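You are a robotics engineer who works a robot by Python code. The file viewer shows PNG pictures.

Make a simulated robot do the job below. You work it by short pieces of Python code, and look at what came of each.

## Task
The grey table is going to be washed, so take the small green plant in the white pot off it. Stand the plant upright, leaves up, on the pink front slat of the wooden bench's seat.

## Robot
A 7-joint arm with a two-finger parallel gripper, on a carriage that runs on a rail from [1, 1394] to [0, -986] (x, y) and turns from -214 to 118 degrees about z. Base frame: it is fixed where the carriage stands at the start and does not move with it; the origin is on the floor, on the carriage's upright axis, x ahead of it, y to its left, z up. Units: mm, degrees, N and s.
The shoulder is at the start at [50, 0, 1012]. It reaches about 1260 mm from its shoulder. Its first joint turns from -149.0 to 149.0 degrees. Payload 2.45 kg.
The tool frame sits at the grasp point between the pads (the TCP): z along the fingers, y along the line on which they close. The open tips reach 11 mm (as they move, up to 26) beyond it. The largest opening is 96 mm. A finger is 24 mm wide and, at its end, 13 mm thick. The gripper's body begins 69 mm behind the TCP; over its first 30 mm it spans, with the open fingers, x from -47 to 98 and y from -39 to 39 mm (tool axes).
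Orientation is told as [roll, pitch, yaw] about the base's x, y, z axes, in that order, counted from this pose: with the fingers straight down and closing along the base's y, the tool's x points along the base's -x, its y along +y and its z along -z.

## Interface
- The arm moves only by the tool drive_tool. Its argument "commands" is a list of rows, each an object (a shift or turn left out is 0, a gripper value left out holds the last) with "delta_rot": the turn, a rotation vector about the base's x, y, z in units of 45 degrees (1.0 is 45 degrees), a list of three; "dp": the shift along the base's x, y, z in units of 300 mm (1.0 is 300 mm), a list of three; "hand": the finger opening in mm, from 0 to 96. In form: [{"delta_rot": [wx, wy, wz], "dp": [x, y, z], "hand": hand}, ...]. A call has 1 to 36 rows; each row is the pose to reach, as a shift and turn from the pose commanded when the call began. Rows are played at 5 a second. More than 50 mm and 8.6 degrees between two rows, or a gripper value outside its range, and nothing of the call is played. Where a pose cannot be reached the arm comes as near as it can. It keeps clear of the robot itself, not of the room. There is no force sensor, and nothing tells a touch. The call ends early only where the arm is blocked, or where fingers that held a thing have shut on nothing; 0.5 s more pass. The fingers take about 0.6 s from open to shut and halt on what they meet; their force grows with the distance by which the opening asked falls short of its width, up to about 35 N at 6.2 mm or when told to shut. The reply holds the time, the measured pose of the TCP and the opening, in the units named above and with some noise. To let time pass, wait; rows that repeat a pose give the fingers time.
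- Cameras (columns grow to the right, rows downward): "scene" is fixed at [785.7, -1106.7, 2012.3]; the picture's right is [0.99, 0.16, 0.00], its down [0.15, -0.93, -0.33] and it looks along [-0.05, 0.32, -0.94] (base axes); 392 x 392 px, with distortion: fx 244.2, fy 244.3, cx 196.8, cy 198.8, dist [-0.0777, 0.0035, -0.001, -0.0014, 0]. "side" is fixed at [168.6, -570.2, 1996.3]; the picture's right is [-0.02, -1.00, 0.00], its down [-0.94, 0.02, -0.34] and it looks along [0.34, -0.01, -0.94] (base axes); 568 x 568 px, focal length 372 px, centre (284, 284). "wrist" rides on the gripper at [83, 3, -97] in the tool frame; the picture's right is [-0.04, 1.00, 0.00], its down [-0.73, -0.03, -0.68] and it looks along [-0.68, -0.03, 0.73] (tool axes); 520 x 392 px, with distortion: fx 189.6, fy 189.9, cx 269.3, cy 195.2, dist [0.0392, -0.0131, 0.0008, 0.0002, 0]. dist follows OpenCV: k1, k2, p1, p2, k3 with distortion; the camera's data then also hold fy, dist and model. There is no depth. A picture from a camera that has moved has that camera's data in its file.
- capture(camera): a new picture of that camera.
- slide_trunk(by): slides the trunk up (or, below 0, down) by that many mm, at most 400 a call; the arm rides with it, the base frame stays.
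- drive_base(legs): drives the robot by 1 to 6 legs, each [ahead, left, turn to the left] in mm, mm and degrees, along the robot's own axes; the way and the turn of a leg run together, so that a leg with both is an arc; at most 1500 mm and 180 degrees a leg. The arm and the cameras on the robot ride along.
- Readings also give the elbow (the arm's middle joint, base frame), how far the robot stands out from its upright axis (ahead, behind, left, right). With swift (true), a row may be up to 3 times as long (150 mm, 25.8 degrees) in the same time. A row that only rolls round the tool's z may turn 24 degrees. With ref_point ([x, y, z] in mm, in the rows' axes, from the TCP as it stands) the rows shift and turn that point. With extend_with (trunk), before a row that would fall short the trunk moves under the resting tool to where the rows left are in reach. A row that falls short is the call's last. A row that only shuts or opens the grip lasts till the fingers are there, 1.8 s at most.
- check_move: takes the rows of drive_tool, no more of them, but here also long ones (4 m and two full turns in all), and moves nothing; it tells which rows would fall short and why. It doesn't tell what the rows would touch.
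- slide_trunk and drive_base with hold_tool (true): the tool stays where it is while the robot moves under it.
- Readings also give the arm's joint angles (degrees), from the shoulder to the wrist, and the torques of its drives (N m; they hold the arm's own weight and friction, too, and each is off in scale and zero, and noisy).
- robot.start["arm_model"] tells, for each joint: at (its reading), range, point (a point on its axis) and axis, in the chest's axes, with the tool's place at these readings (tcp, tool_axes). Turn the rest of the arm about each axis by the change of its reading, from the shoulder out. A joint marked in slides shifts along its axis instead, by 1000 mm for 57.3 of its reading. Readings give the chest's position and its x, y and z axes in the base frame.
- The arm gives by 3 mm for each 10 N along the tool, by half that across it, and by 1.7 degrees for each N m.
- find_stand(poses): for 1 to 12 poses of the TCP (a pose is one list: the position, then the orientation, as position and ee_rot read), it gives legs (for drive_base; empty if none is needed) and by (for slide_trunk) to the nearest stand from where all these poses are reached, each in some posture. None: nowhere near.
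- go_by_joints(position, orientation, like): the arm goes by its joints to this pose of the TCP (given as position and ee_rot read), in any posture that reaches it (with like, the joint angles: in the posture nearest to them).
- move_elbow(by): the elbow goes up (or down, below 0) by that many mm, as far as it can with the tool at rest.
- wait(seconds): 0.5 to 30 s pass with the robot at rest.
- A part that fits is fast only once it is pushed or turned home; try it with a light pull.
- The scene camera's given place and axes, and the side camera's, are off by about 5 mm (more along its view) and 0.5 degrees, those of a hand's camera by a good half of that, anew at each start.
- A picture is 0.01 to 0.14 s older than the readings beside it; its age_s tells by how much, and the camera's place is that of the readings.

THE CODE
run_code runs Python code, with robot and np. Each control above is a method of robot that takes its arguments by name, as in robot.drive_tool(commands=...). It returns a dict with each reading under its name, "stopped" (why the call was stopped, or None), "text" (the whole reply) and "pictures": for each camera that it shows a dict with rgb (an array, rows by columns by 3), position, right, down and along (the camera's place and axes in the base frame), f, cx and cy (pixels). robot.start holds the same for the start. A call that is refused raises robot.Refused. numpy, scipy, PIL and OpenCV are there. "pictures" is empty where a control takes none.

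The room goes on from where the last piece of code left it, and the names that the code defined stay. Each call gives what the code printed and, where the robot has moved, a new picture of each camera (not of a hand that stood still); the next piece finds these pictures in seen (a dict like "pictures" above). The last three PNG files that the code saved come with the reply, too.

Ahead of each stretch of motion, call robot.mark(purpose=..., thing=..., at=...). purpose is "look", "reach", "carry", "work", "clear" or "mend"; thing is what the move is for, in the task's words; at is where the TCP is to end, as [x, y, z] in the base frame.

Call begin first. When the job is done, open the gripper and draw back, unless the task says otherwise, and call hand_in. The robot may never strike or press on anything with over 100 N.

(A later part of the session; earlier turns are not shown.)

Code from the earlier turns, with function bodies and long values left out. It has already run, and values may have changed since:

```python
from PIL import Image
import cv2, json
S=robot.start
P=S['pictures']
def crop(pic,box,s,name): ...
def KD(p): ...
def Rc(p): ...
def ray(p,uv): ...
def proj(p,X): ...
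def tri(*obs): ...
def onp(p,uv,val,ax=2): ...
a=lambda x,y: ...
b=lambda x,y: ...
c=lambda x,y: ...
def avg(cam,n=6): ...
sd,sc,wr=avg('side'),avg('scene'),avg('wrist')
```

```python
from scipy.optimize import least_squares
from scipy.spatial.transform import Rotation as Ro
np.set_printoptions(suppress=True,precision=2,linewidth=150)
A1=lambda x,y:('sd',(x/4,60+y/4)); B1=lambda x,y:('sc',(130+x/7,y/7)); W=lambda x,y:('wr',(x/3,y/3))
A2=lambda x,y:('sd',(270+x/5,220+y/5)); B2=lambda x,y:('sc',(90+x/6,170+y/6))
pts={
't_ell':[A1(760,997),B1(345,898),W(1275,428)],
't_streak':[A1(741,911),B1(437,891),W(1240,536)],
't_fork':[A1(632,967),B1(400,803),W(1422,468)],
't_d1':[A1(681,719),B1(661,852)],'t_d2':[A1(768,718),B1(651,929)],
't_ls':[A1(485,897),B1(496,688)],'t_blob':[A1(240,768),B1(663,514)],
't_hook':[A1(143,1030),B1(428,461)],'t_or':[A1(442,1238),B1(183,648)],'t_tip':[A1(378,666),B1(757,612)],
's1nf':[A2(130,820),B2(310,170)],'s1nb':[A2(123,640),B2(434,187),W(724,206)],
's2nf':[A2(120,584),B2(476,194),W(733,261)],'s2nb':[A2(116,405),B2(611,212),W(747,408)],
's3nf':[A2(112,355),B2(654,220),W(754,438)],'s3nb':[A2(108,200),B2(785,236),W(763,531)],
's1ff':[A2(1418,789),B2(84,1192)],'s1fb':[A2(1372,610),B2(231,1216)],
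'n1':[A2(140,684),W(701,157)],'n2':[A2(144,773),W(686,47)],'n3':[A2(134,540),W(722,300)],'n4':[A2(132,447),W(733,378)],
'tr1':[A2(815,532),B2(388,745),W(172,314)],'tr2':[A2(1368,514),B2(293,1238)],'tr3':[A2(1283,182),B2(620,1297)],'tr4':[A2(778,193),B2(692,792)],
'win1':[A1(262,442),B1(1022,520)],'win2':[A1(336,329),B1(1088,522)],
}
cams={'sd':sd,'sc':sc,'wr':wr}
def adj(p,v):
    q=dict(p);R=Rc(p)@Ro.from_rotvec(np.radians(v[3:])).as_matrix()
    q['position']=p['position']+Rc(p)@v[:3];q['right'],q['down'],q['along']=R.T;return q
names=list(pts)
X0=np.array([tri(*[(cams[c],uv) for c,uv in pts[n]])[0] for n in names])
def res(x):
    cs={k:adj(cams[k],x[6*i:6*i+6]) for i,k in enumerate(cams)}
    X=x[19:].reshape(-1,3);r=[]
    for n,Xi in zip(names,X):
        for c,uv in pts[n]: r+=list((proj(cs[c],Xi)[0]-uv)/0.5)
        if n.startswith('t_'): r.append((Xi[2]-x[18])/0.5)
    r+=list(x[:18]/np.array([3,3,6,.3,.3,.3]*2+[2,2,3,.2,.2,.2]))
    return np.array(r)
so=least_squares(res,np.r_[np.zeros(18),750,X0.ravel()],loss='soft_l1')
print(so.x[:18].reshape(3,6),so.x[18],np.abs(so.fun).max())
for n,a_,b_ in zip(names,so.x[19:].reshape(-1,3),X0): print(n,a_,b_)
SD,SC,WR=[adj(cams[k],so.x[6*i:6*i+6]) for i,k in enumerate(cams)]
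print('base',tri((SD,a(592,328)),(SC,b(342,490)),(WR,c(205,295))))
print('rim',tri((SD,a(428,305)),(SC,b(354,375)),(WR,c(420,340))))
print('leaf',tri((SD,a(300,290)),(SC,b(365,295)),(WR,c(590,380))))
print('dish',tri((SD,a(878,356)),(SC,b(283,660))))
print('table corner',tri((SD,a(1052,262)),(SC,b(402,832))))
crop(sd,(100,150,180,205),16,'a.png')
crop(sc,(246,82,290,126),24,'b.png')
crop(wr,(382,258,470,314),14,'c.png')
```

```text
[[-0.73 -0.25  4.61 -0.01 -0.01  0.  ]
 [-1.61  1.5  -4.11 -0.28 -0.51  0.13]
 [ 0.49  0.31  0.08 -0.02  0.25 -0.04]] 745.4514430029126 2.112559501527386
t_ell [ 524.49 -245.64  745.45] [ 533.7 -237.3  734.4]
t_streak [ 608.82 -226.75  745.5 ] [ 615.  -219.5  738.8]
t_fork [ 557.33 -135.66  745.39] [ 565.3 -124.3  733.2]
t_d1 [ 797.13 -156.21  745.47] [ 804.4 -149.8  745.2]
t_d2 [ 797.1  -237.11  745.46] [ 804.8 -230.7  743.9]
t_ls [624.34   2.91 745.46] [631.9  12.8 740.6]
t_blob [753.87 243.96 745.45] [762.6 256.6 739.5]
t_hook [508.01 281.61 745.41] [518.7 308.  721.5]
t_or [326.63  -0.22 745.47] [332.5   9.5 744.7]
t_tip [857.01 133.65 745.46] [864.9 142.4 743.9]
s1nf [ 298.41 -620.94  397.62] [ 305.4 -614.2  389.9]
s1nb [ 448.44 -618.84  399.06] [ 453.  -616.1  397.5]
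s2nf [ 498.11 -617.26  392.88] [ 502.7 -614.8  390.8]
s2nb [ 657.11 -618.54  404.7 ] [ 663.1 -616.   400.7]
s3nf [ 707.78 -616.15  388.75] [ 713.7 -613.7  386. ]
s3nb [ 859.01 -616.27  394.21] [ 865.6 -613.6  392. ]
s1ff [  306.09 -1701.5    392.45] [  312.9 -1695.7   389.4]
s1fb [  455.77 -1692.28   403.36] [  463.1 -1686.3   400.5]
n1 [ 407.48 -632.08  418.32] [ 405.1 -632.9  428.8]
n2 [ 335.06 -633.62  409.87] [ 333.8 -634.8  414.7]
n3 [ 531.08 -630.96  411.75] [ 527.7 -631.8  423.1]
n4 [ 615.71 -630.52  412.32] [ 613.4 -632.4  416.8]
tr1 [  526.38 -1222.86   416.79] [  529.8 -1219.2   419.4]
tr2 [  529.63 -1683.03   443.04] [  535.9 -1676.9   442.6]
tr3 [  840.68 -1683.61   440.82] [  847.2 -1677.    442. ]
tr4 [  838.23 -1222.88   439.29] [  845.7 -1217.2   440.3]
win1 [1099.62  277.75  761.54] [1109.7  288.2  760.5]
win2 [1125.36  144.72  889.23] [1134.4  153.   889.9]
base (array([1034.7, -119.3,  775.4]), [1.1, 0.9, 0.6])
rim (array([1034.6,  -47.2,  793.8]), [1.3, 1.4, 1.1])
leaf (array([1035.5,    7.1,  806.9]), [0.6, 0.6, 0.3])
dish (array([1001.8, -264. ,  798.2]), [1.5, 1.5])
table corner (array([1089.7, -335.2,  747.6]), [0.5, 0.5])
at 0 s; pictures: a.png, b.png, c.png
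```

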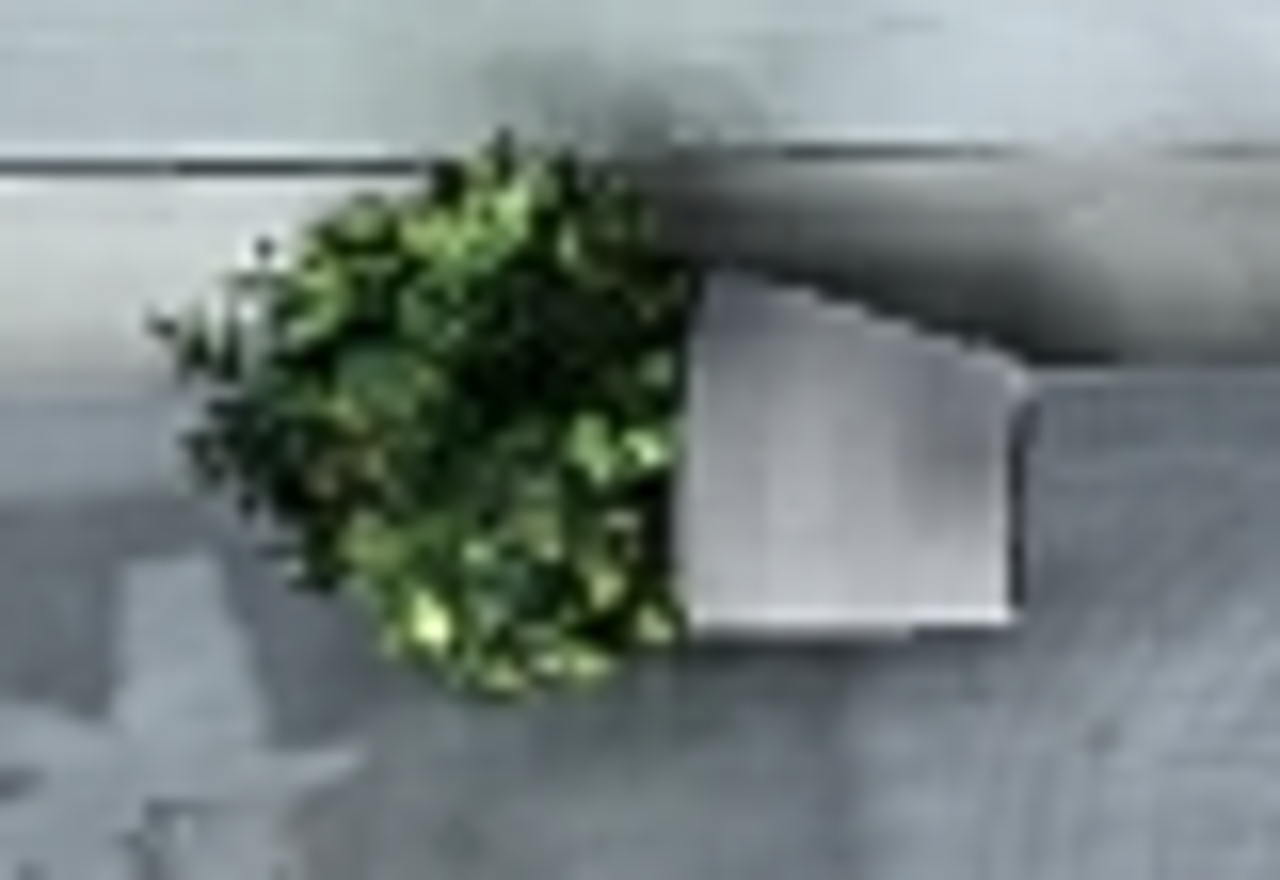

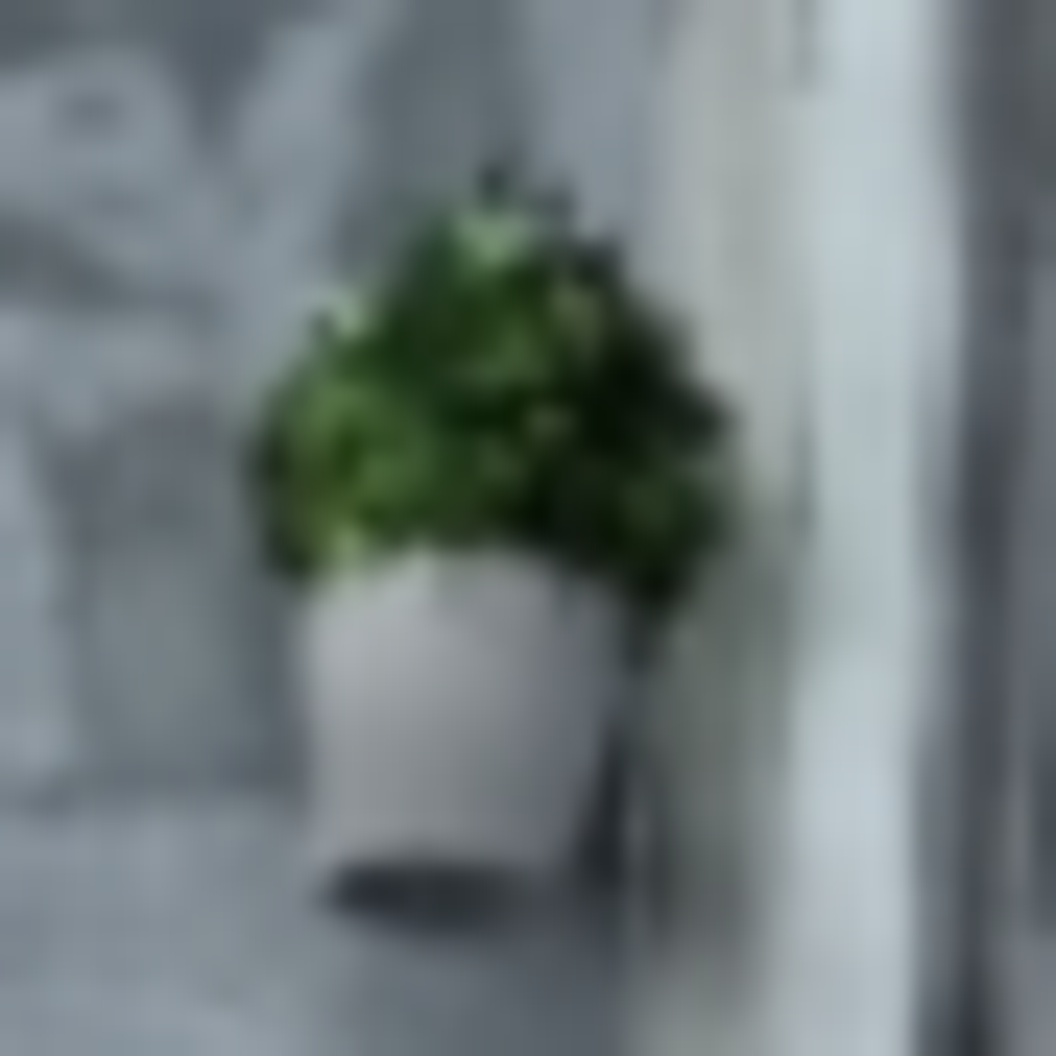

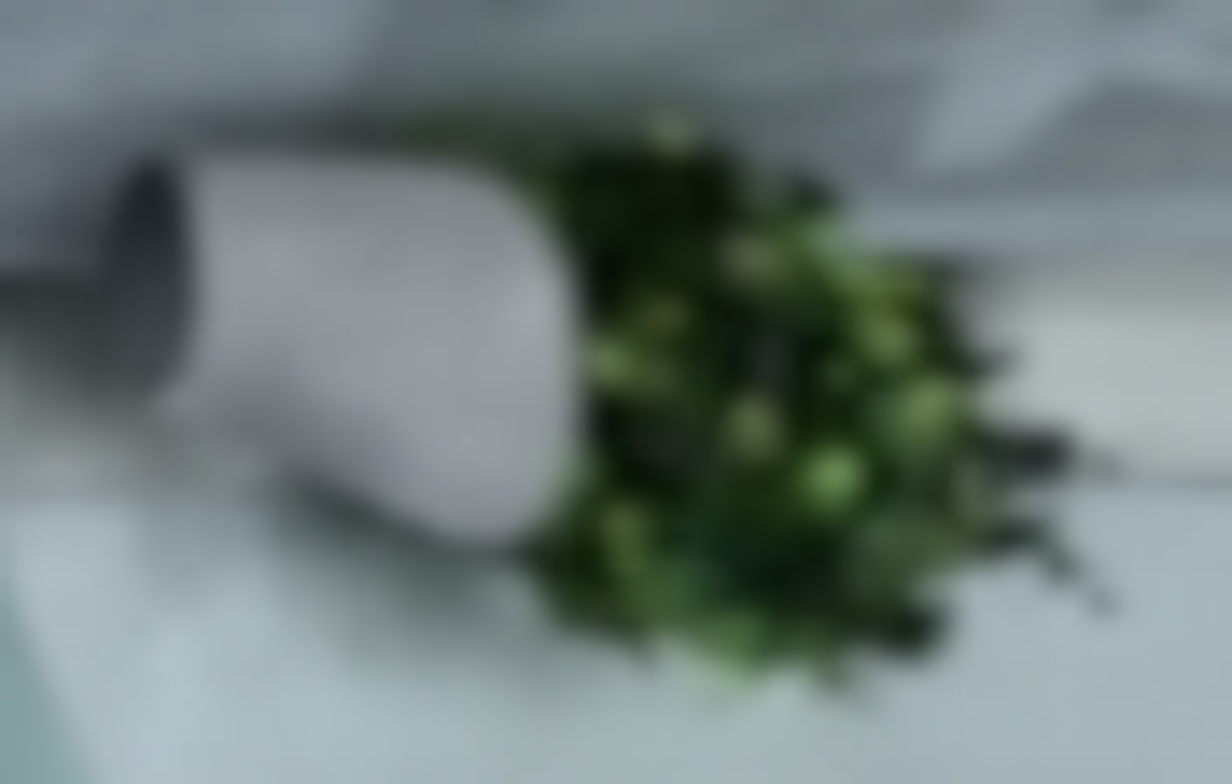

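```python
a3=lambda x,y:(100+x/16,150+y/16); b3=lambda x,y:(246+x/24,82+y/24); c3=lambda x,y:(382+x/14,258+y/14)
def yline(*obs):
    A=[];B=[]
    for p,uv in obs:
        o,d=ray(p,uv);n=np.array([d[2],-d[0]]);n/=np.linalg.norm(n);A.append(n);B.append(n@o[[0,2]])
    A=np.array(A);x=np.linalg.lstsq(A,B,rcond=None)[0];return x,A@x-B
print('table edge',yline((SD,a3(100,395)),(SC,b3(655,200)),(WR,c3(1100,280))))
print('sill back',yline((SD,a3(100,168)),(SC,b3(803,60)),(WR,c3(1170,484))))
print('frame top',yline((SD,A1(560,325)[1]),(SC,b3(945,400)),(WR,c(600,712))))
def frustum(B,ax,r0,r1,H,n=72):
    ax=ax/np.linalg.norm(ax);u=np.cross(ax,[1,0.01,0.02]);u/=np.linalg.norm(u);v=np.cross(ax,u)
    t=np.linspace(0,2*np.pi,n,endpoint=False);C=np.outer(np.cos(t),u)+np.outer(np.sin(t),v)
    return B+r0*C,B+H*ax+r1*C
def axv(az,el): 
    az,el=np.radians([az,el]);return np.array([np.sin(az)*np.cos(el),np.cos(az)*np.cos(el),np.sin(el)])
def dpoly(poly,q):
    A=poly;Bb=np.roll(poly,-1,0);d=Bb-A;t=np.clip(((q-A)*d).sum(1)/((d*d).sum(1)+1e-12),0,1)
    e=q-(A+t[:,None]*d);i=np.argmin((e*e).sum(1));return np.linalg.norm(e[i])*np.sign(d[i,0]*e[i,1]-d[i,1]*e[i,0])
from scipy.spatial import ConvexHull
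def potres(B,ax,r0,r1,H,obs):
    c0,c1=frustum(B,ax,r0,r1,H);r=[]
    for p,kind,uvs in obs:
        p0,p1=proj(p,c0),proj(p,c1)
        if kind=='sil': al=np.r_[p0,p1];poly=al[ConvexHull(al).vertices]
        else: poly=p0 if kind=='base' else p1
        r+=[dpoly(poly,np.array(q)) for q in uvs]
    return np.array(r)
obs0=[(SD,'sil',[a3(*q) for q in [(740,268),(870,315),(1000,362),(720,638),(850,635),(990,627),(678,500),(688,360),(1030,480),(1024,560)]]),
(SC,'sil',[b3(*q) for q in [(300,650),(305,750),(310,850),(615,660),(590,770),(565,860),(460,548),(370,568),(550,565),(430,932)]]),
(SC,'base',[b3(430,858)]),
(WR,'sil',[c3(*q) for q in [(220,155),(330,156),(430,160),(320,475),(420,528),(582,340),(560,480),(545,220),(102,300)]]),
(WR,'base',[c3(198,270)])]
f=lambda x:potres(x[:3],axv(x[3],x[4]),x[5],x[6],x[7],obs0)
s=least_squares(f,[1035,-119,775,0,14,29,42,75],diff_step=None,x_scale=1.0);print(s.x,s.fun)
pot=s.x.copy()
# leaves profile as seen in each view
B=pot[:3];ax=axv(pot[3],pot[4])
def hr(p,uv,B=B,ax=ax):
    o,d=ray(p,uv);n=np.cross(ax,d);n/=np.linalg.norm(n);r=(o-B)@n
    t=np.linalg.lstsq(np.c_[ax,-d],o-B,rcond=None)[0];return round(t[0]),round(r)
print([hr(SD,a3(*q)) for q in [(660,230),(600,175),(505,130),(440,170),(350,200),(260,240),(150,320),(690,640),(600,680),(500,700),(400,650),(300,580),(190,460)]])
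print([hr(WR,c3(*q)) for q in [(530,570),(560,610),(640,650),(730,680),(850,690),(930,650),(1110,600),(1120,460),(670,120)]])
print([hr(SC,b3(*q)) for q in [(280,580),(245,460),(320,310),(490,160),(610,250),(735,420),(690,590)]])
# gripper's parts in the tool frame
Rt=np.diag([-1.,1,-1]);T=np.array(S['position'])
for nm,uv in dict(kn_out_L=(383,675),kn_out_R=(1220,645),kn_L=(427,657),kn_R=(1168,630),tipL=(582,502),tipR=(1010,482),tipLo=(527,505),tipRo=(1070,485),padL=(488,638),padR=(1108,618)).items():
    print(nm,[(Rt.T@(onp(wr,(uv[0]/3,uv[1]/3),T[0]-xx,0)-T)) for xx in (12,15)])
```

```text
table edge (array([1086.13,  753.62]), array([-2.41,  1.52,  1.17]))
sill back (array([1116.54,  795.63]), array([ 0.85, -0.55, -0.41]))
frame top (array([1126.67,  890.55]), array([-1.06,  0.72,  0.5 ]))
[1034.52 -119.17  773.36   -0.2    16.94   29.42   44.01   72.36] [-0.19 -0.17 -0.16  0.14 -0.08 -0.03 -0.23 -0.23 -0.08 -0.11  0.2   0.05 -0.11  0.69  0.2  -0.01 -0.08  0.4   0.1   0.25  0.29  0.2  -0.17 -0.29
  0.11 -0.35 -0.16  0.3   0.01  0.19 -0.03]
[(85, -49), (98, -59), (119, -66), (133, -55), (152, -45), (171, -33), (194, -11), (73, 44), (92, 56), (114, 64), (136, 55), (159, 43), (184, 19)]
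[(83, -46), (89, -53), (105, -56), (122, -58), (146, -53), (163, -40), (199, -19), (202, 12), (109, 66)]
[(81, 48), (112, 61), (154, 46), (198, 8), (175, -25), (130, -61), (84, -55)]
kn_out_L [array([ 12. , -68.7, -38.6]), array([ 15. , -65.6, -41.1])]
kn_out_R [array([ 12. ,  64.9, -36.9]), array([ 15. ,  62.3, -39.4])]
kn_L [array([ 12. , -63.3, -35.1]), array([ 15. , -60.5, -37.7])]
kn_R [array([ 12. ,  58.6, -33.5]), array([ 15. ,  56.2, -36.2])]
tipL [array([ 12. , -50.6,   9.3]), array([ 15. , -48.4,   4.8])]
tipR [array([12. , 44.9, 11.6]), array([15. , 43.1,  7. ])]
tipLo [array([ 12. , -62.8,   8.8]), array([ 15. , -60. ,   4.3])]
tipRo [array([12. , 57.2,  9.5]), array([15., 55.,  5.])]
padL [array([ 12. , -54.8, -31.2]), array([ 15. , -52.4, -34. ])]
padR [array([ 12. ,  50.2, -30.5]), array([ 15. ,  48.2, -33.3])]
at 0 s; pictures: none, as the robot has not moved
```

```python
R0=np.diag([-1.,1,-1])
AM=S['arm_model']
def fk(q,chest=np.array([0,0,1012.5])):
    R=np.eye(3);t=np.zeros(3);P_=[]
    for i in range(7):
        ax_=np.array(AM['axis'][i]);p=np.array(AM['point'][i]);d=q[i]-AM['at'][i]
        if AM['slides'][i]: Ri=np.eye(3);ti=ax_*d*1000/57.3
        else: Ri=Ro.from_rotvec(ax_/np.linalg.norm(ax_)*np.radians(d)).as_matrix();ti=p-Ri@p
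        t=t+R@ti;R=R@Ri;P_.append(R@p+t+chest)
    return R@np.array(AM['tcp'])+t+chest,R@R0,P_
lo,hi=np.array(AM['range']).T
def ik(p,R,q0):
    def f(q):
        pp,RR,_=fk(q);return np.r_[pp-p,300*Ro.from_matrix(RR@R.T).as_rotvec(),0.01*(q-q0)]
    s=least_squares(f,np.clip(q0,lo+1e-3,hi-1e-3),bounds=(lo,hi));return s.x,np.linalg.norm(s.fun[:6])
def rpy(R): return Ro.from_matrix(R@R0.T).as_euler('xyz',degrees=True)
def Rof(e): return Ro.from_euler('xyz',e,degrees=True).as_matrix()@R0
def grasp(B,ax,h=43,lean=12,th=6,back=2):
    y=np.cross(ax,[0,0,1.]);y/=np.linalg.norm(y);z=np.cross(ax,y)
    R=np.c_[ax,y,z]
    R=Ro.from_rotvec(-ax*np.radians(lean)).as_matrix()@R
    R=R@Ro.from_euler('y',-th,degrees=True).as_matrix()
    return B+h*ax-back*R[:,2],R
G,RG=grasp(B,ax);print(G,RG,rpy(RG),RG[:,2]@ax)
PRE=G-125*RG[:,2]
q0=np.array(S['joint angles'])
print(ik(PRE,RG,np.array([5,90,12,12,0,-80,85.])),ik(G,RG,np.array([5,90,12,12,0,-80,85.])))
def placeR(psi,th=6):
    z=np.array([np.cos(np.radians(psi)),np.sin(np.radians(psi)),0]);x=np.array([0,0,1.])
    return np.c_[x,np.cross(z,x),z]@Ro.from_euler('y',-th,degrees=True).as_matrix()
for psi in (0,-15,-30):
    q,e=ik(np.array([373,-800,441.]),placeR(psi),np.array([80,55,14,14,90,-70,90.]));print(psi,q,e,fk(q)[2][5])
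CP=np.array([421.5,-535.3,981.6]);CR=R0.copy()
def rows_of(poses,hand=None):
    rs=[]
    for p,R in poses:
        r={'dp':((p-CP)/300).tolist(),'delta_rot':(np.degrees(Ro.from_matrix(R@CR.T).as_rotvec())/45).tolist()}
        if hand is not None:r['hand']=hand
        rs.append(r)
    return rs
def slerp(Ra,Rb,s): return Ro.from_rotvec(s*Ro.from_matrix(Rb@Ra.T).as_rotvec()).as_matrix()@Ra
def ease(n,k=3):
    v=np.minimum(np.minimum(np.arange(1,n+1),np.arange(n,0,-1)),k+1).astype(float);return np.cumsum(v)/v.sum()
def line(p,R,n,k=3): return [(CP+(p-CP)*s,slerp(CR,R,s)) for s in ease(n,k)]
def steps(poses):
    al=[(CP,CR)]+poses
    return max(np.linalg.norm(b_[0]-a_[0]) for a_,b_ in zip(al,al[1:])),max(np.degrees(Ro.from_matrix(b_[1]@a_[1].T).magnitude()) for a_,b_ in zip(al,al[1:]))
def go(poses,hand=None):
    global CP,CR
    r=robot.drive_tool(commands=rows_of(poses,hand));print(r['text'])
    if r['stopped'] is None: CP,CR=poses[-1][0].copy(),poses[-1][1].copy()
    else: print('STOPPED',r['stopped'])
    return r
pl=line(PRE,RG,19);print(PRE,steps(pl))
print(robot.check_move(commands=rows_of(pl+[(G,RG)]))['text'])
```

```text
[1033.96  -78.41  787.81] [[ 0.02  0.98  0.21]
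 [ 0.98 -0.06  0.18]
 [ 0.19  0.2  -0.96]] [ 11.69  11.06 -91.07] -0.10452846326765346
(array([  8.79,  96.4 ,  13.47,  13.47,  12.35, -86.14,  83.69]), np.float64(0.0003081734806919175)) (array([  7.18,  89.01,  13.95,  13.95,  12.28, -78.57,  83.69]), np.float64(0.0002751613182347194))
0 [ 82.34  55.79  14.79  14.79  89.31 -80.31  56.25] 0.0007491019187588094 [ 157.59 -800.    463.64]
-15 [ 81.22  53.91  13.52  13.52  99.46 -67.32  53.27] 0.001027878501997603 [ 164.93 -744.25  463.64]
-30 [ 78.85  52.12  12.43  12.43 113.09 -54.5   46.89] 0.001837245707243075 [ 186.45 -692.29  463.64]
[1008.2  -101.42  907.94] (np.float64(45.838085760377915), np.float64(5.829835543284407))
every row is in reach
at 0 s; pictures: scene, wrist, side
```

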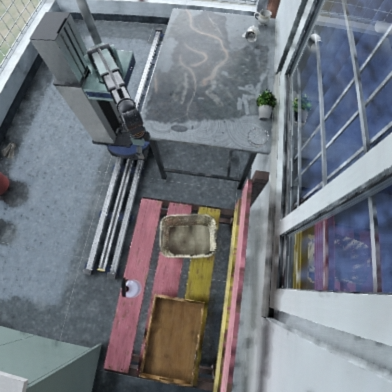

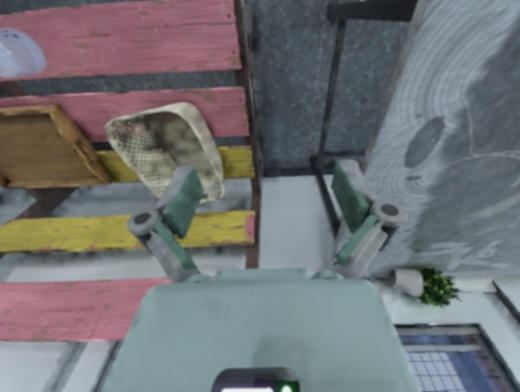

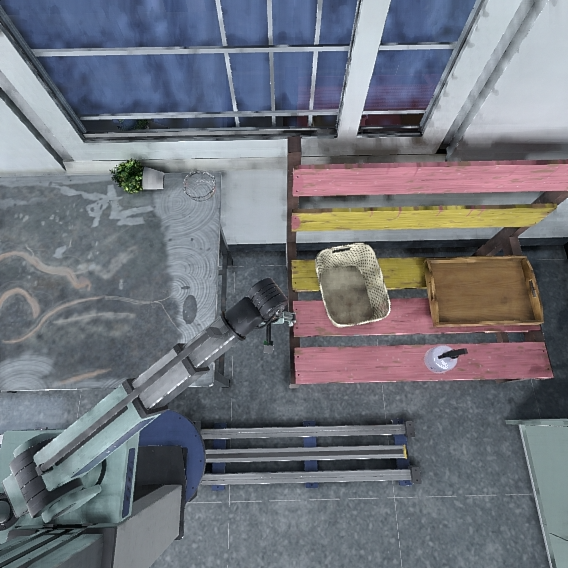

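```python
PRE=G-105*RG[:,2]
robot.mark(purpose='reach',thing='small green plant in the white pot',at=G.round(0).tolist())
r=go(line(PRE,RG,19),96)
w1=avg('wrist');sd1=avg('side');sc1=avg('scene')
from PIL import ImageDraw
def overlay(p,box,s,curves,name,rgb=None):
    im=Image.fromarray(np.asarray(p['rgb'] if rgb is None else rgb).astype(np.uint8)).crop(box)
    im=im.resize((im.width*s,im.height*s),Image.BICUBIC);d=ImageDraw.Draw(im)
    for cv in curves:
        for u in (proj(p,cv)-box[:2])*s: d.ellipse([u[0]-1.5,u[1]-1.5,u[0]+1.5,u[1]+1.5],fill=(255,0,0))
    im.save(name)
overlay(w1,(0,0,520,392),3,frustum(B,ax,*pot[5:]),'a.png')
crop(w1,(200,0,340,130),9,'b.png')
crop(sd1,(80,90,240,220),8,'c.png')
```

```text
time: 4.3
position: [1011.4, -97.8, 887.8]
ee_rot: [11.7, 10.8, -91.0]
finger_gap: 95.8
joint angles: [8.5, 95.2, 14.1, 12.9, 12.2, -84.9, 83.6]
joint torques: [0.22, 22.01, 2.06, 1.0, 0.27, 0.26, 0.28]
elbow: [867.7, -123.4, 1087.2]
joints allow a turn about the tool's z of: [80.0, -250.0]
trunk travel left (down, up): [-517.0, 193.0]
robot x, y, heading: [0.5, -0.4, -0.4]
stands out: [1073.0, 267.0, 1604.0, 1196.0]
chest position: [0.3, -1.2, 1012.7]
chest axes: [[1.0, 0.0, 0.0], [0.0, 1.0, 0.0], [0.0, 0.0, 1.0]]
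at 4 s; pictures: scene, wrist, side, a.png, b.png, c.png
```

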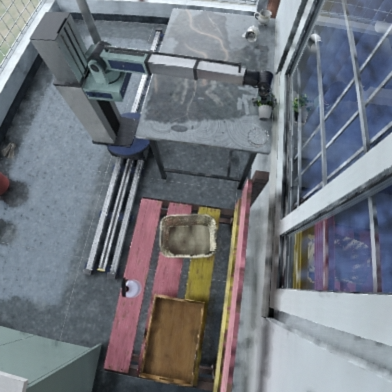

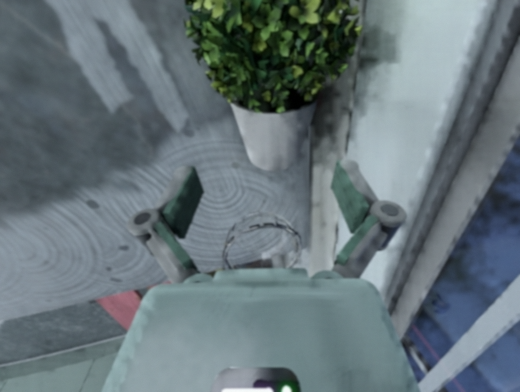

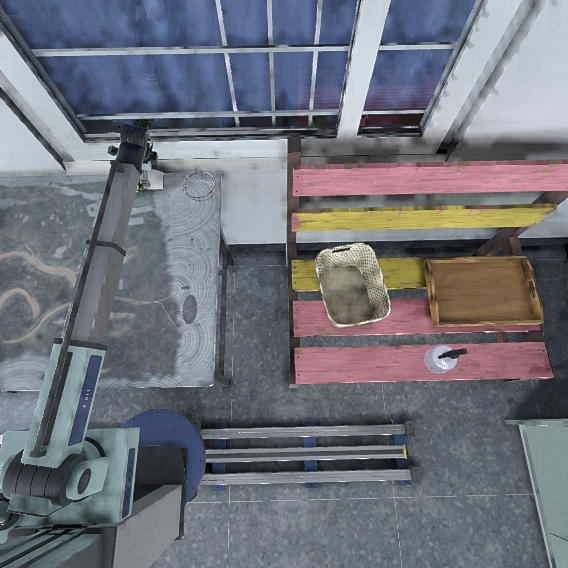

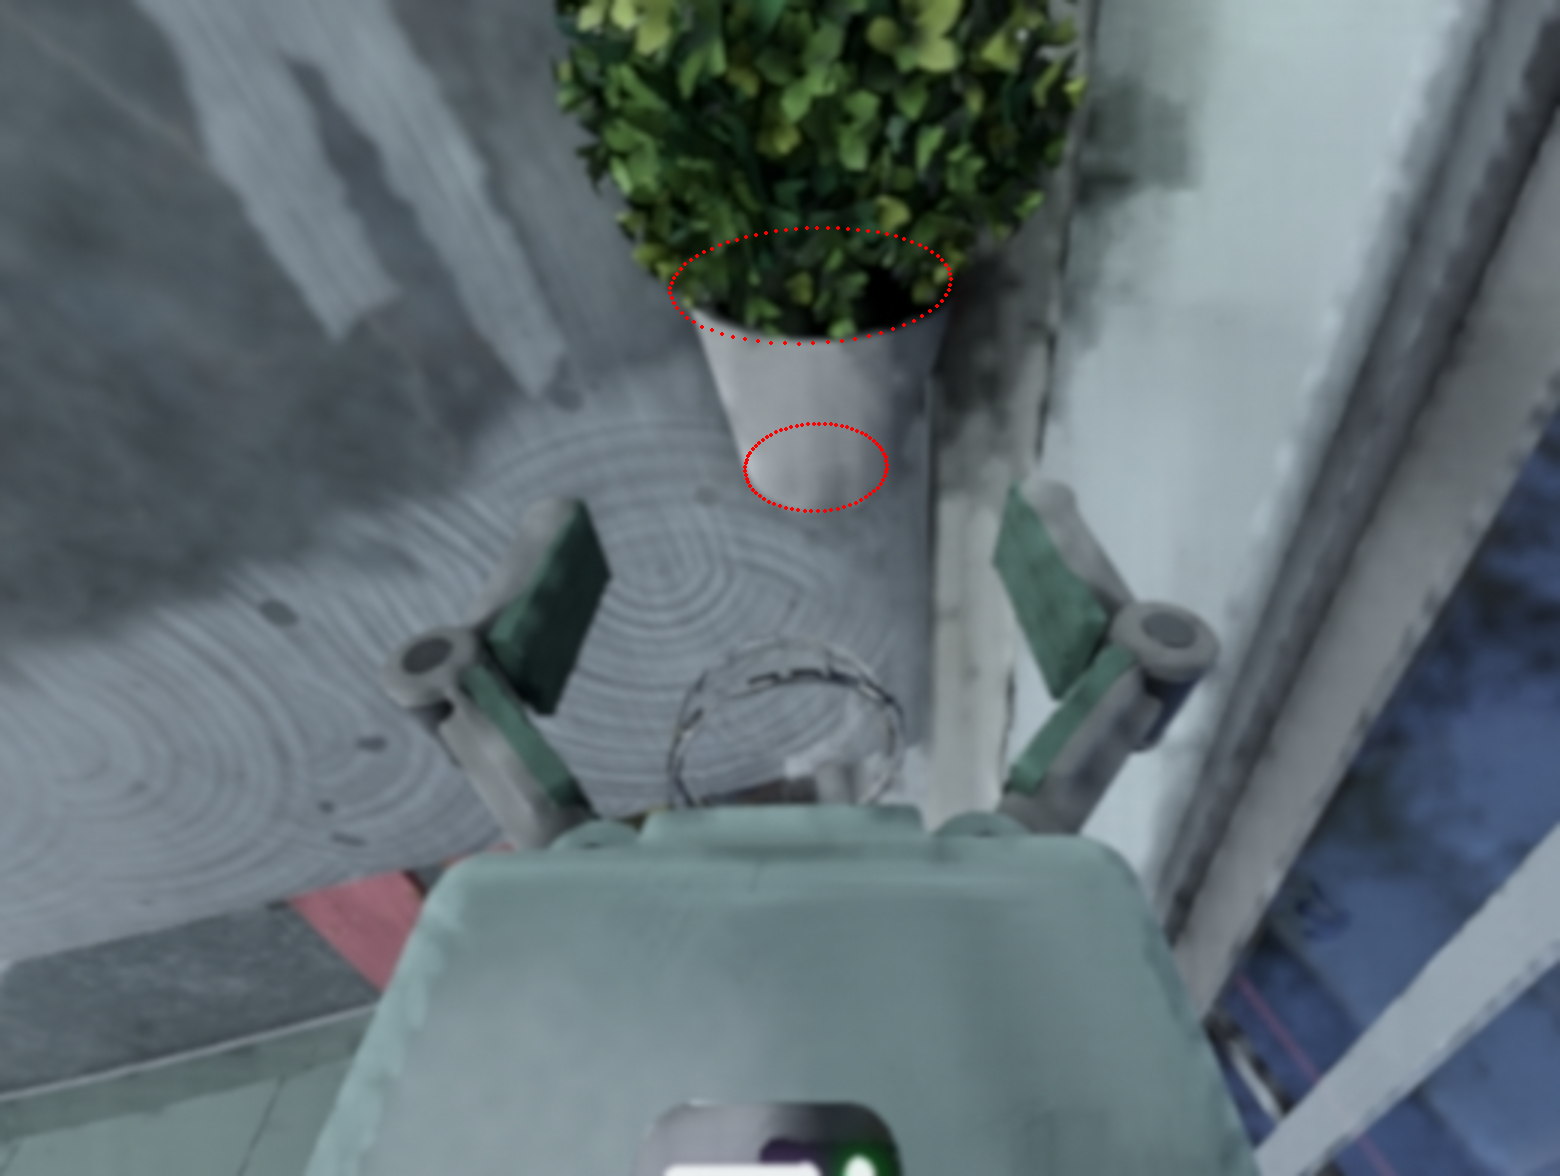

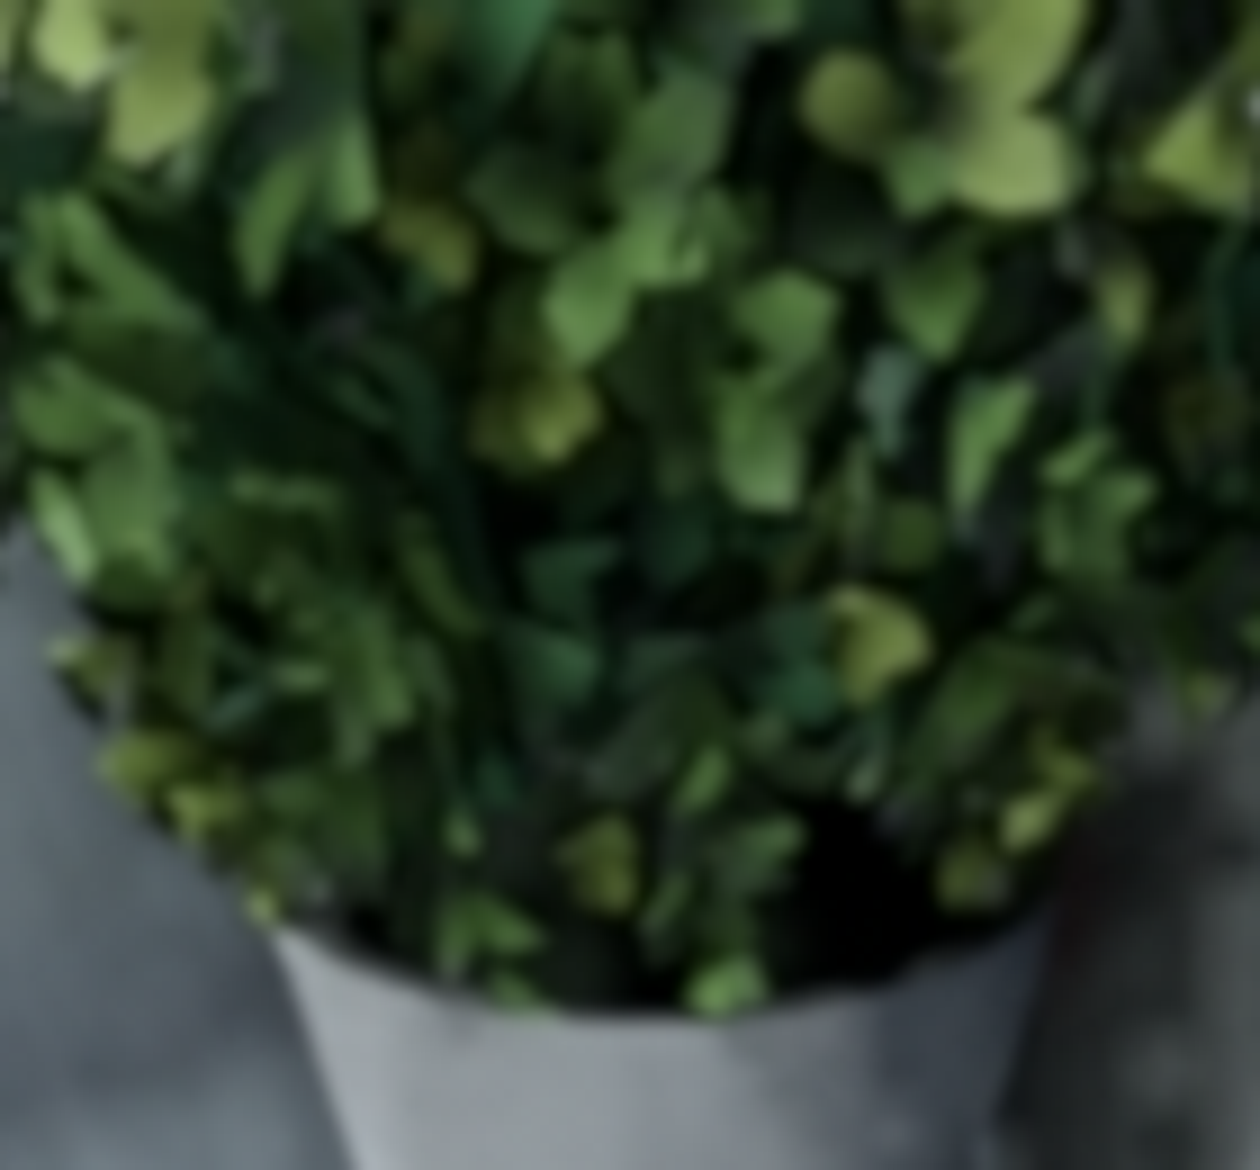

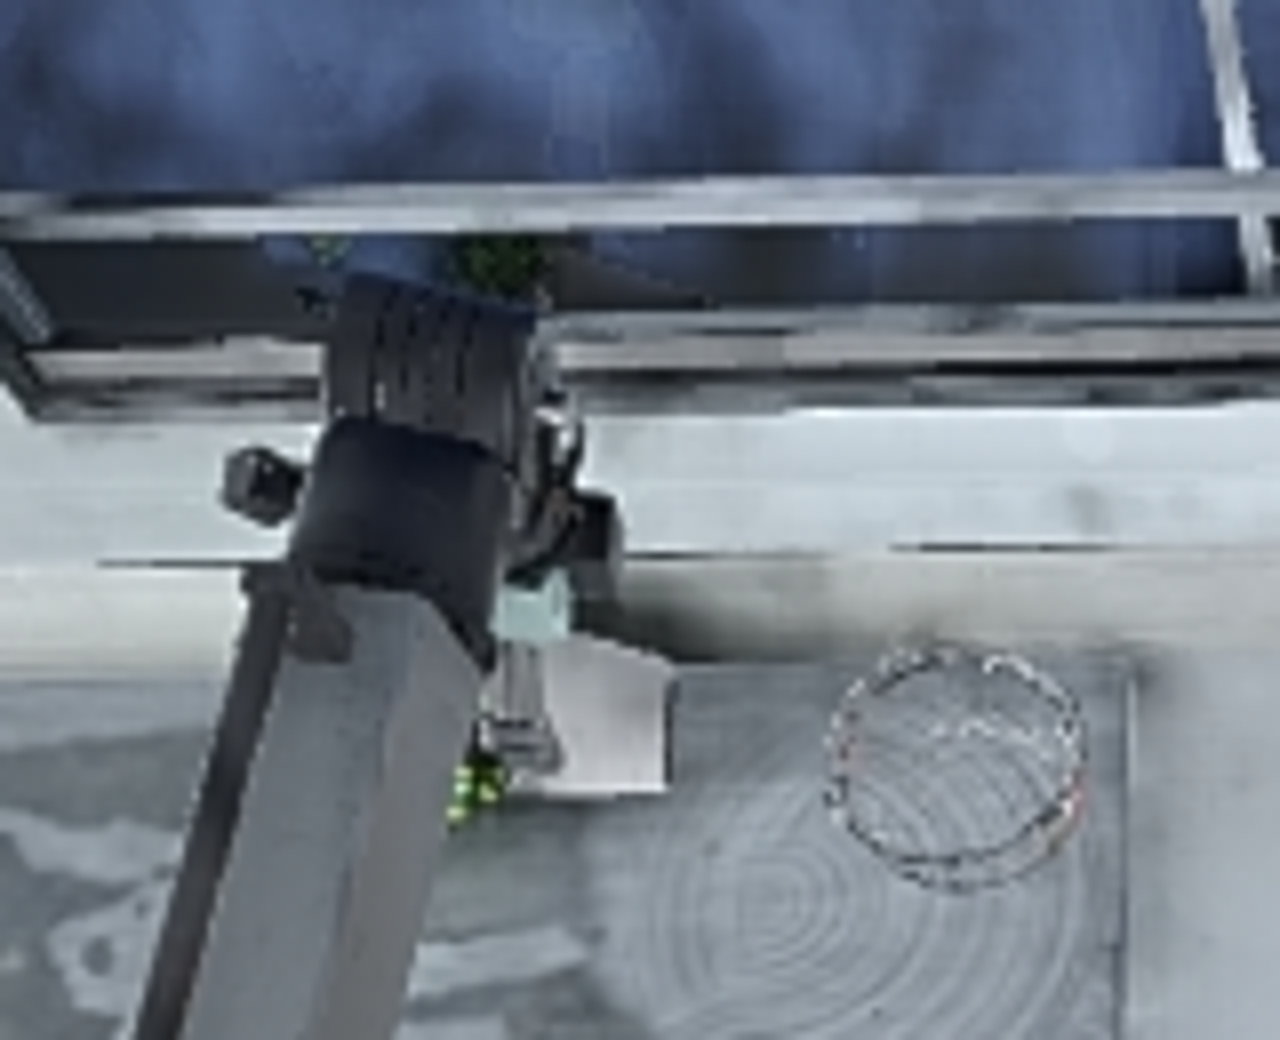

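```python
def cropc(pic,box,s,name,lo_=30,hi_=190):
    q=dict(pic);q['rgb']=np.clip((pic['rgb']-lo_)/(hi_-lo_)*255,0,255);crop(q,box,s,name)
cropc(w1,(215,80,335,185),11,'a.png',30,170)
cropc(sd1,(100,165,230,260),11,'b.png',60,200)
```

```text
at 4 s; pictures: a.png, b.png
```

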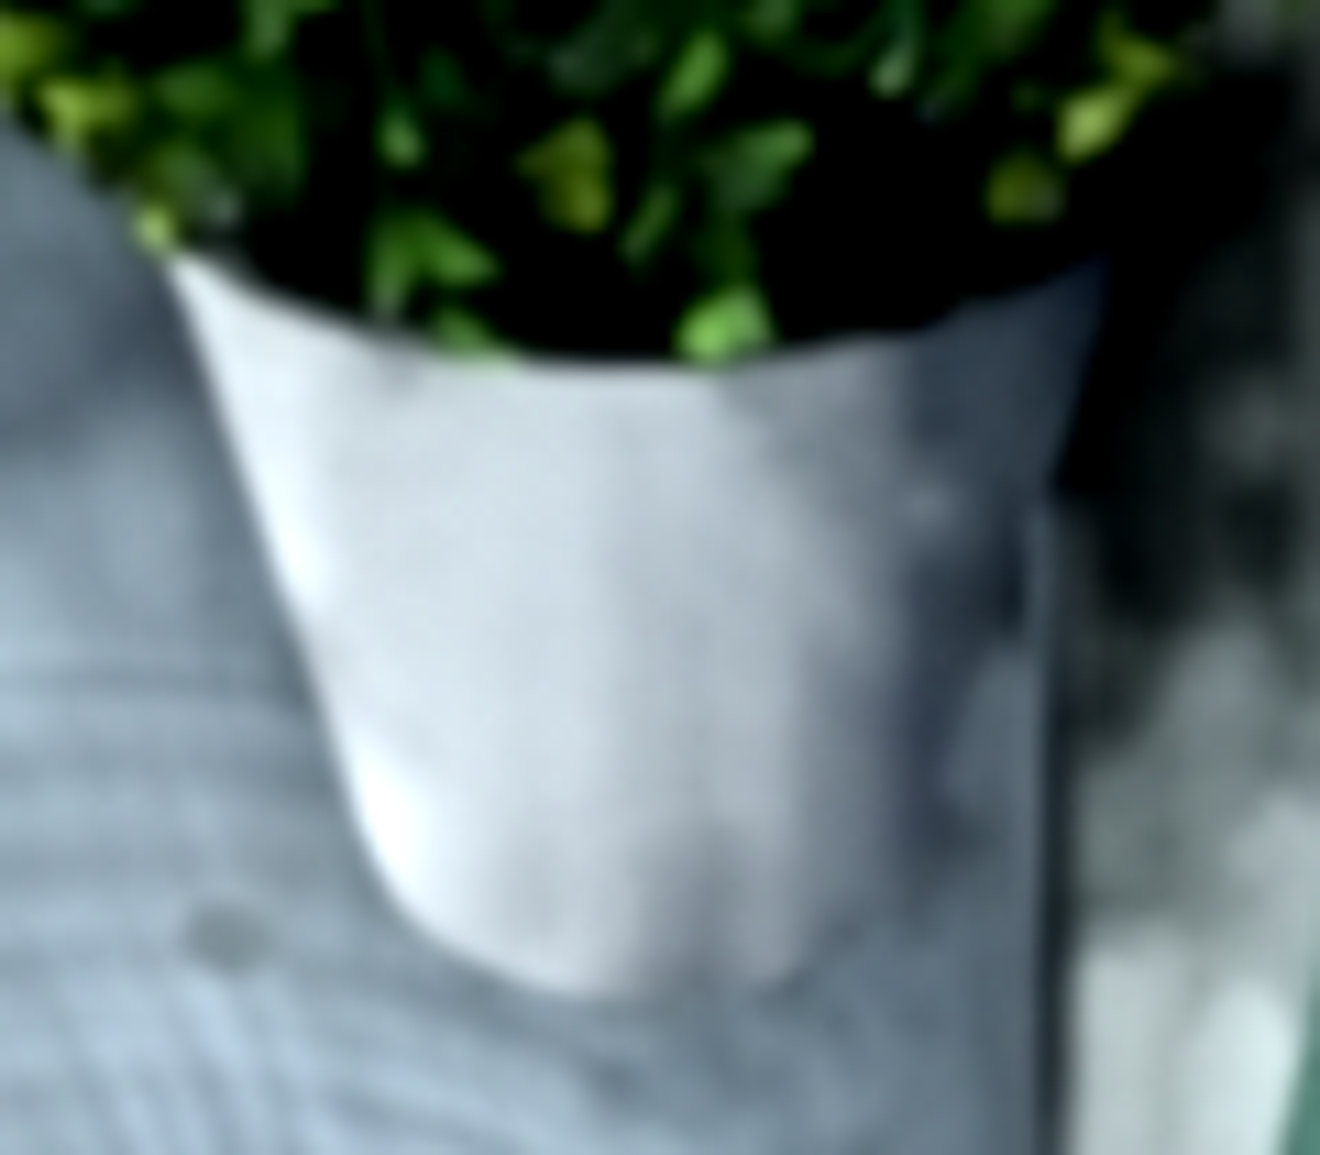

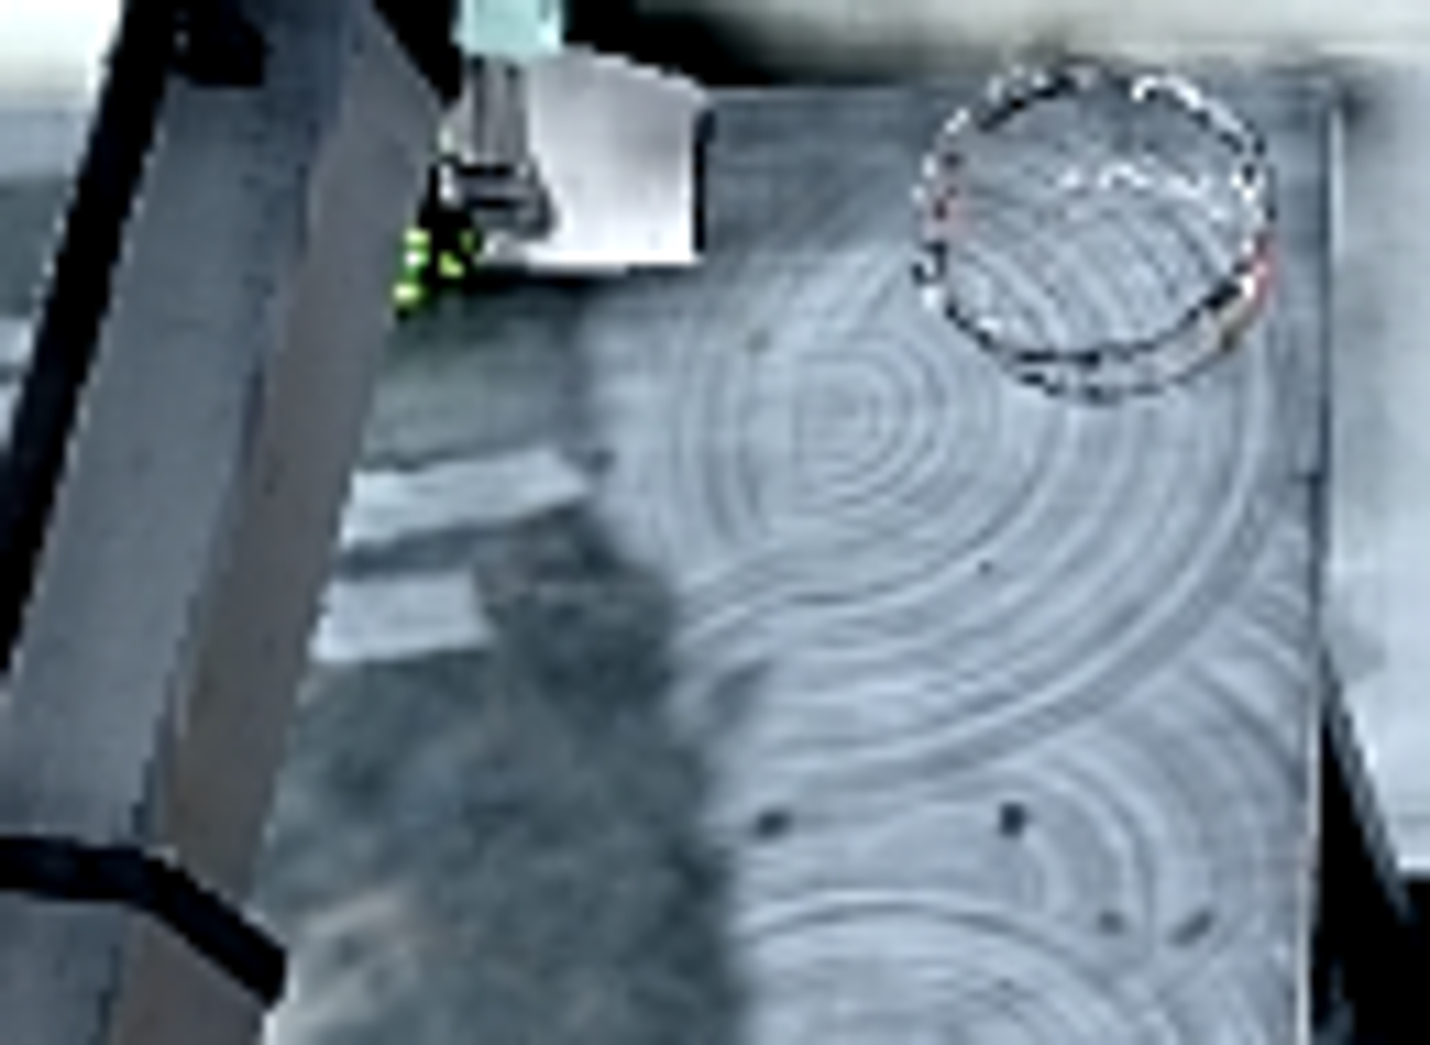

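```python
W1=lambda x,y:('w1',(x/3,y/3)); A4=lambda x,y:('sd',(100+x/11,165+y/11)); w4=lambda x,y:(215+x/11,80+y/11)
pts['t_d1']=[A4(770,823),B1(661,852),W1(275,612)];pts['t_d2']=[A4(1012,819),B1(651,929),W1(371,743)]
pts['t_d3']=[A4(1109,922),W1(326,806)];pts['t_d4']=[A4(1192,928),W1(347,839)]
pts['t_d5']=[A4(757,340),W1(707,495)];pts['t_d6']=[A4(598,461),W1(566,398)]
pts['t_c1']=[A4(497,637),W1(338,340)];pts['t_c2']=[A4(470,572),W1(399,291)];pts['t_c3']=[A4(590,488),W1(535,398)]
cams={'sd':sd,'sc':sc,'wr':wr,'w1':w1}; ci={'sd':0,'sc':1,'wr':2,'w1':2}
key={id(SD):'sd',id(SC):'sc',id(WR):'wr'}
pobs=[(key[id(p)],k,u) for p,k,u in obs0]+[('w1','sil',[w4(*q) for q in [(185,310),(240,470),(300,630),(350,790),(400,910),(500,975),(600,1000),(780,985),(1095,310),(1060,450),(985,670)]]),('w1','rim',[w4(*q) for q in [(200,262),(300,310),(560,366),(640,366),(830,342),(1010,295)]])]
names=list(pts)
X0=np.array([tri(*[(cams[c],uv) for c,uv in pts[n]])[0] for n in names])
fing=[((427,657),(1168,630)),((582,502),(1010,482)),((488,638),(1108,618))]
def res(x):
    cs={k:adj(cams[k],x[6*i:6*i+6]) for k,i in ci.items()}
    X=x[27:].reshape(-1,3);r=[]
    for n,Xi in zip(names,X):
        for c_,uv in pts[n]: r+=list((proj(cs[c_],Xi)[0]-uv)/0.5)
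        if n.startswith('t_'): r.append((Xi[2]-x[18])/0.5)
    r+=list(x[:18]/np.array([3,3,6,.3,.3,.3]*2+[2,2,3,.2,.2,.2]))
    p=x[19:27];r+=list(potres(p[:3],axv(p[3],p[4]),*p[5:],[(cs[k],kk,u) for k,kk,u in pobs])/0.4)
    for L,R_ in fing:
        ys=[]
        for uv in (L,R_):
            o,d=ray(cs['wr'],(uv[0]/3,uv[1]/3));ys.append((o+d*(T[0]-13-o[0])/d[0])[1]-(wr['position'][1]-2.9))
        r.append(np.mean(ys)/0.7)
    return np.array(r)
so=least_squares(res,np.r_[so.x[:19],pot,X0.ravel()],loss='soft_l1',max_nfev=40)
print(so.x[:18].reshape(3,6),so.x[18],so.x[19:27],np.abs(so.fun).max(),so.fun[-3:])
PT=dict(zip(names,so.x[27:].reshape(-1,3)))
for n in names:
    if n[0] in 'sn': print(n,PT[n])
cal=so.x[:18].reshape(3,6).copy();pot=so.x[19:27].copy();B=pot[:3];ax=axv(pot[3],pot[4])
G,RG=grasp(B,ax);print(G,rpy(RG))
W1c=adj(w1,cal[2]);SDc=adj(sd,cal[0]);SCc=adj(sc,cal[1]);WRc=adj(wr,cal[2])
print('sill back',yline((SDc,a3(900,155)),(W1c,(1043/3,420/3)),(WRc,c3(1170,484))))
print('table edge',onp(W1c,(933/3,500/3),so.x[18]))
for t in [(12,-61,11),(-12,-61,11),(12,-53,19),(-12,-53,19),(0,61,11),(0,67,-37),(98,0,-75),(70,0,-78)]:
    X=G+RG@t;hh=(X-B)@ax;print(t,X,round(hh),round(np.linalg.norm(X-B-hh*ax)))
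overlay(W1c,(180,0,370,190),6,frustum(B,ax,*pot[5:]),'a.png')
```

```text
[[-0.43 -0.59  5.06  0.06  0.02  0.3 ]
 [-1.95  2.61 -6.56 -0.28 -0.4   0.31]
 [ 2.15  1.24  1.4  -0.14  0.03  0.24]] 748.1492417401626 [1039.16 -121.81  774.45    0.79   16.86   30.76   43.2    72.8 ] 2.2273040030995617 [-0.31 -0.68 -0.12]
s1nf [ 300.83 -619.89  396.49]
s1nb [ 451.21 -618.1   397.07]
s2nf [ 500.96 -616.79  391.21]
s2nb [ 660.03 -618.96  403.88]
s3nf [ 710.74 -616.84  388.13]
s3nb [ 861.97 -617.81  394.13]
s1ff [  303.32 -1703.97   386.03]
s1fb [  453.57 -1695.49   397.06]
n1 [ 410.63 -631.67  411.58]
n2 [ 337.52 -632.49  405.35]
n3 [ 534.83 -631.06  406.84]
n4 [ 618.87 -630.81  410.46]
[1039.31  -81.02  788.85] [ 11.69  10.99 -92.06]
sill back (array([1123.06,  796.73]), array([ 0.12, -0.1 , -0.02]))
table edge [1099.  -159.8  748.1]
(12, -61, 11) [982.42 -62.77 768.42] 54 62
(-12, -61, 11) [981.58 -86.31 763.85] 30 61
(12, -53, 19) [991.92 -61.93 762.33] 53 56
(-12, -53, 19) [991.07 -85.47 757.75] 29 55
(0, 61, 11) [1101.22  -83.55  790.41] 42 62
(0, 67, -37) [1097.04  -92.6   837.75] 47 77
(98, 0, -75) [1027.07    1.67  879.63] 149 66
(70, 0, -78) [1025.46  -26.33  877.17] 121 72
at 4 s; pictures: a.png
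```

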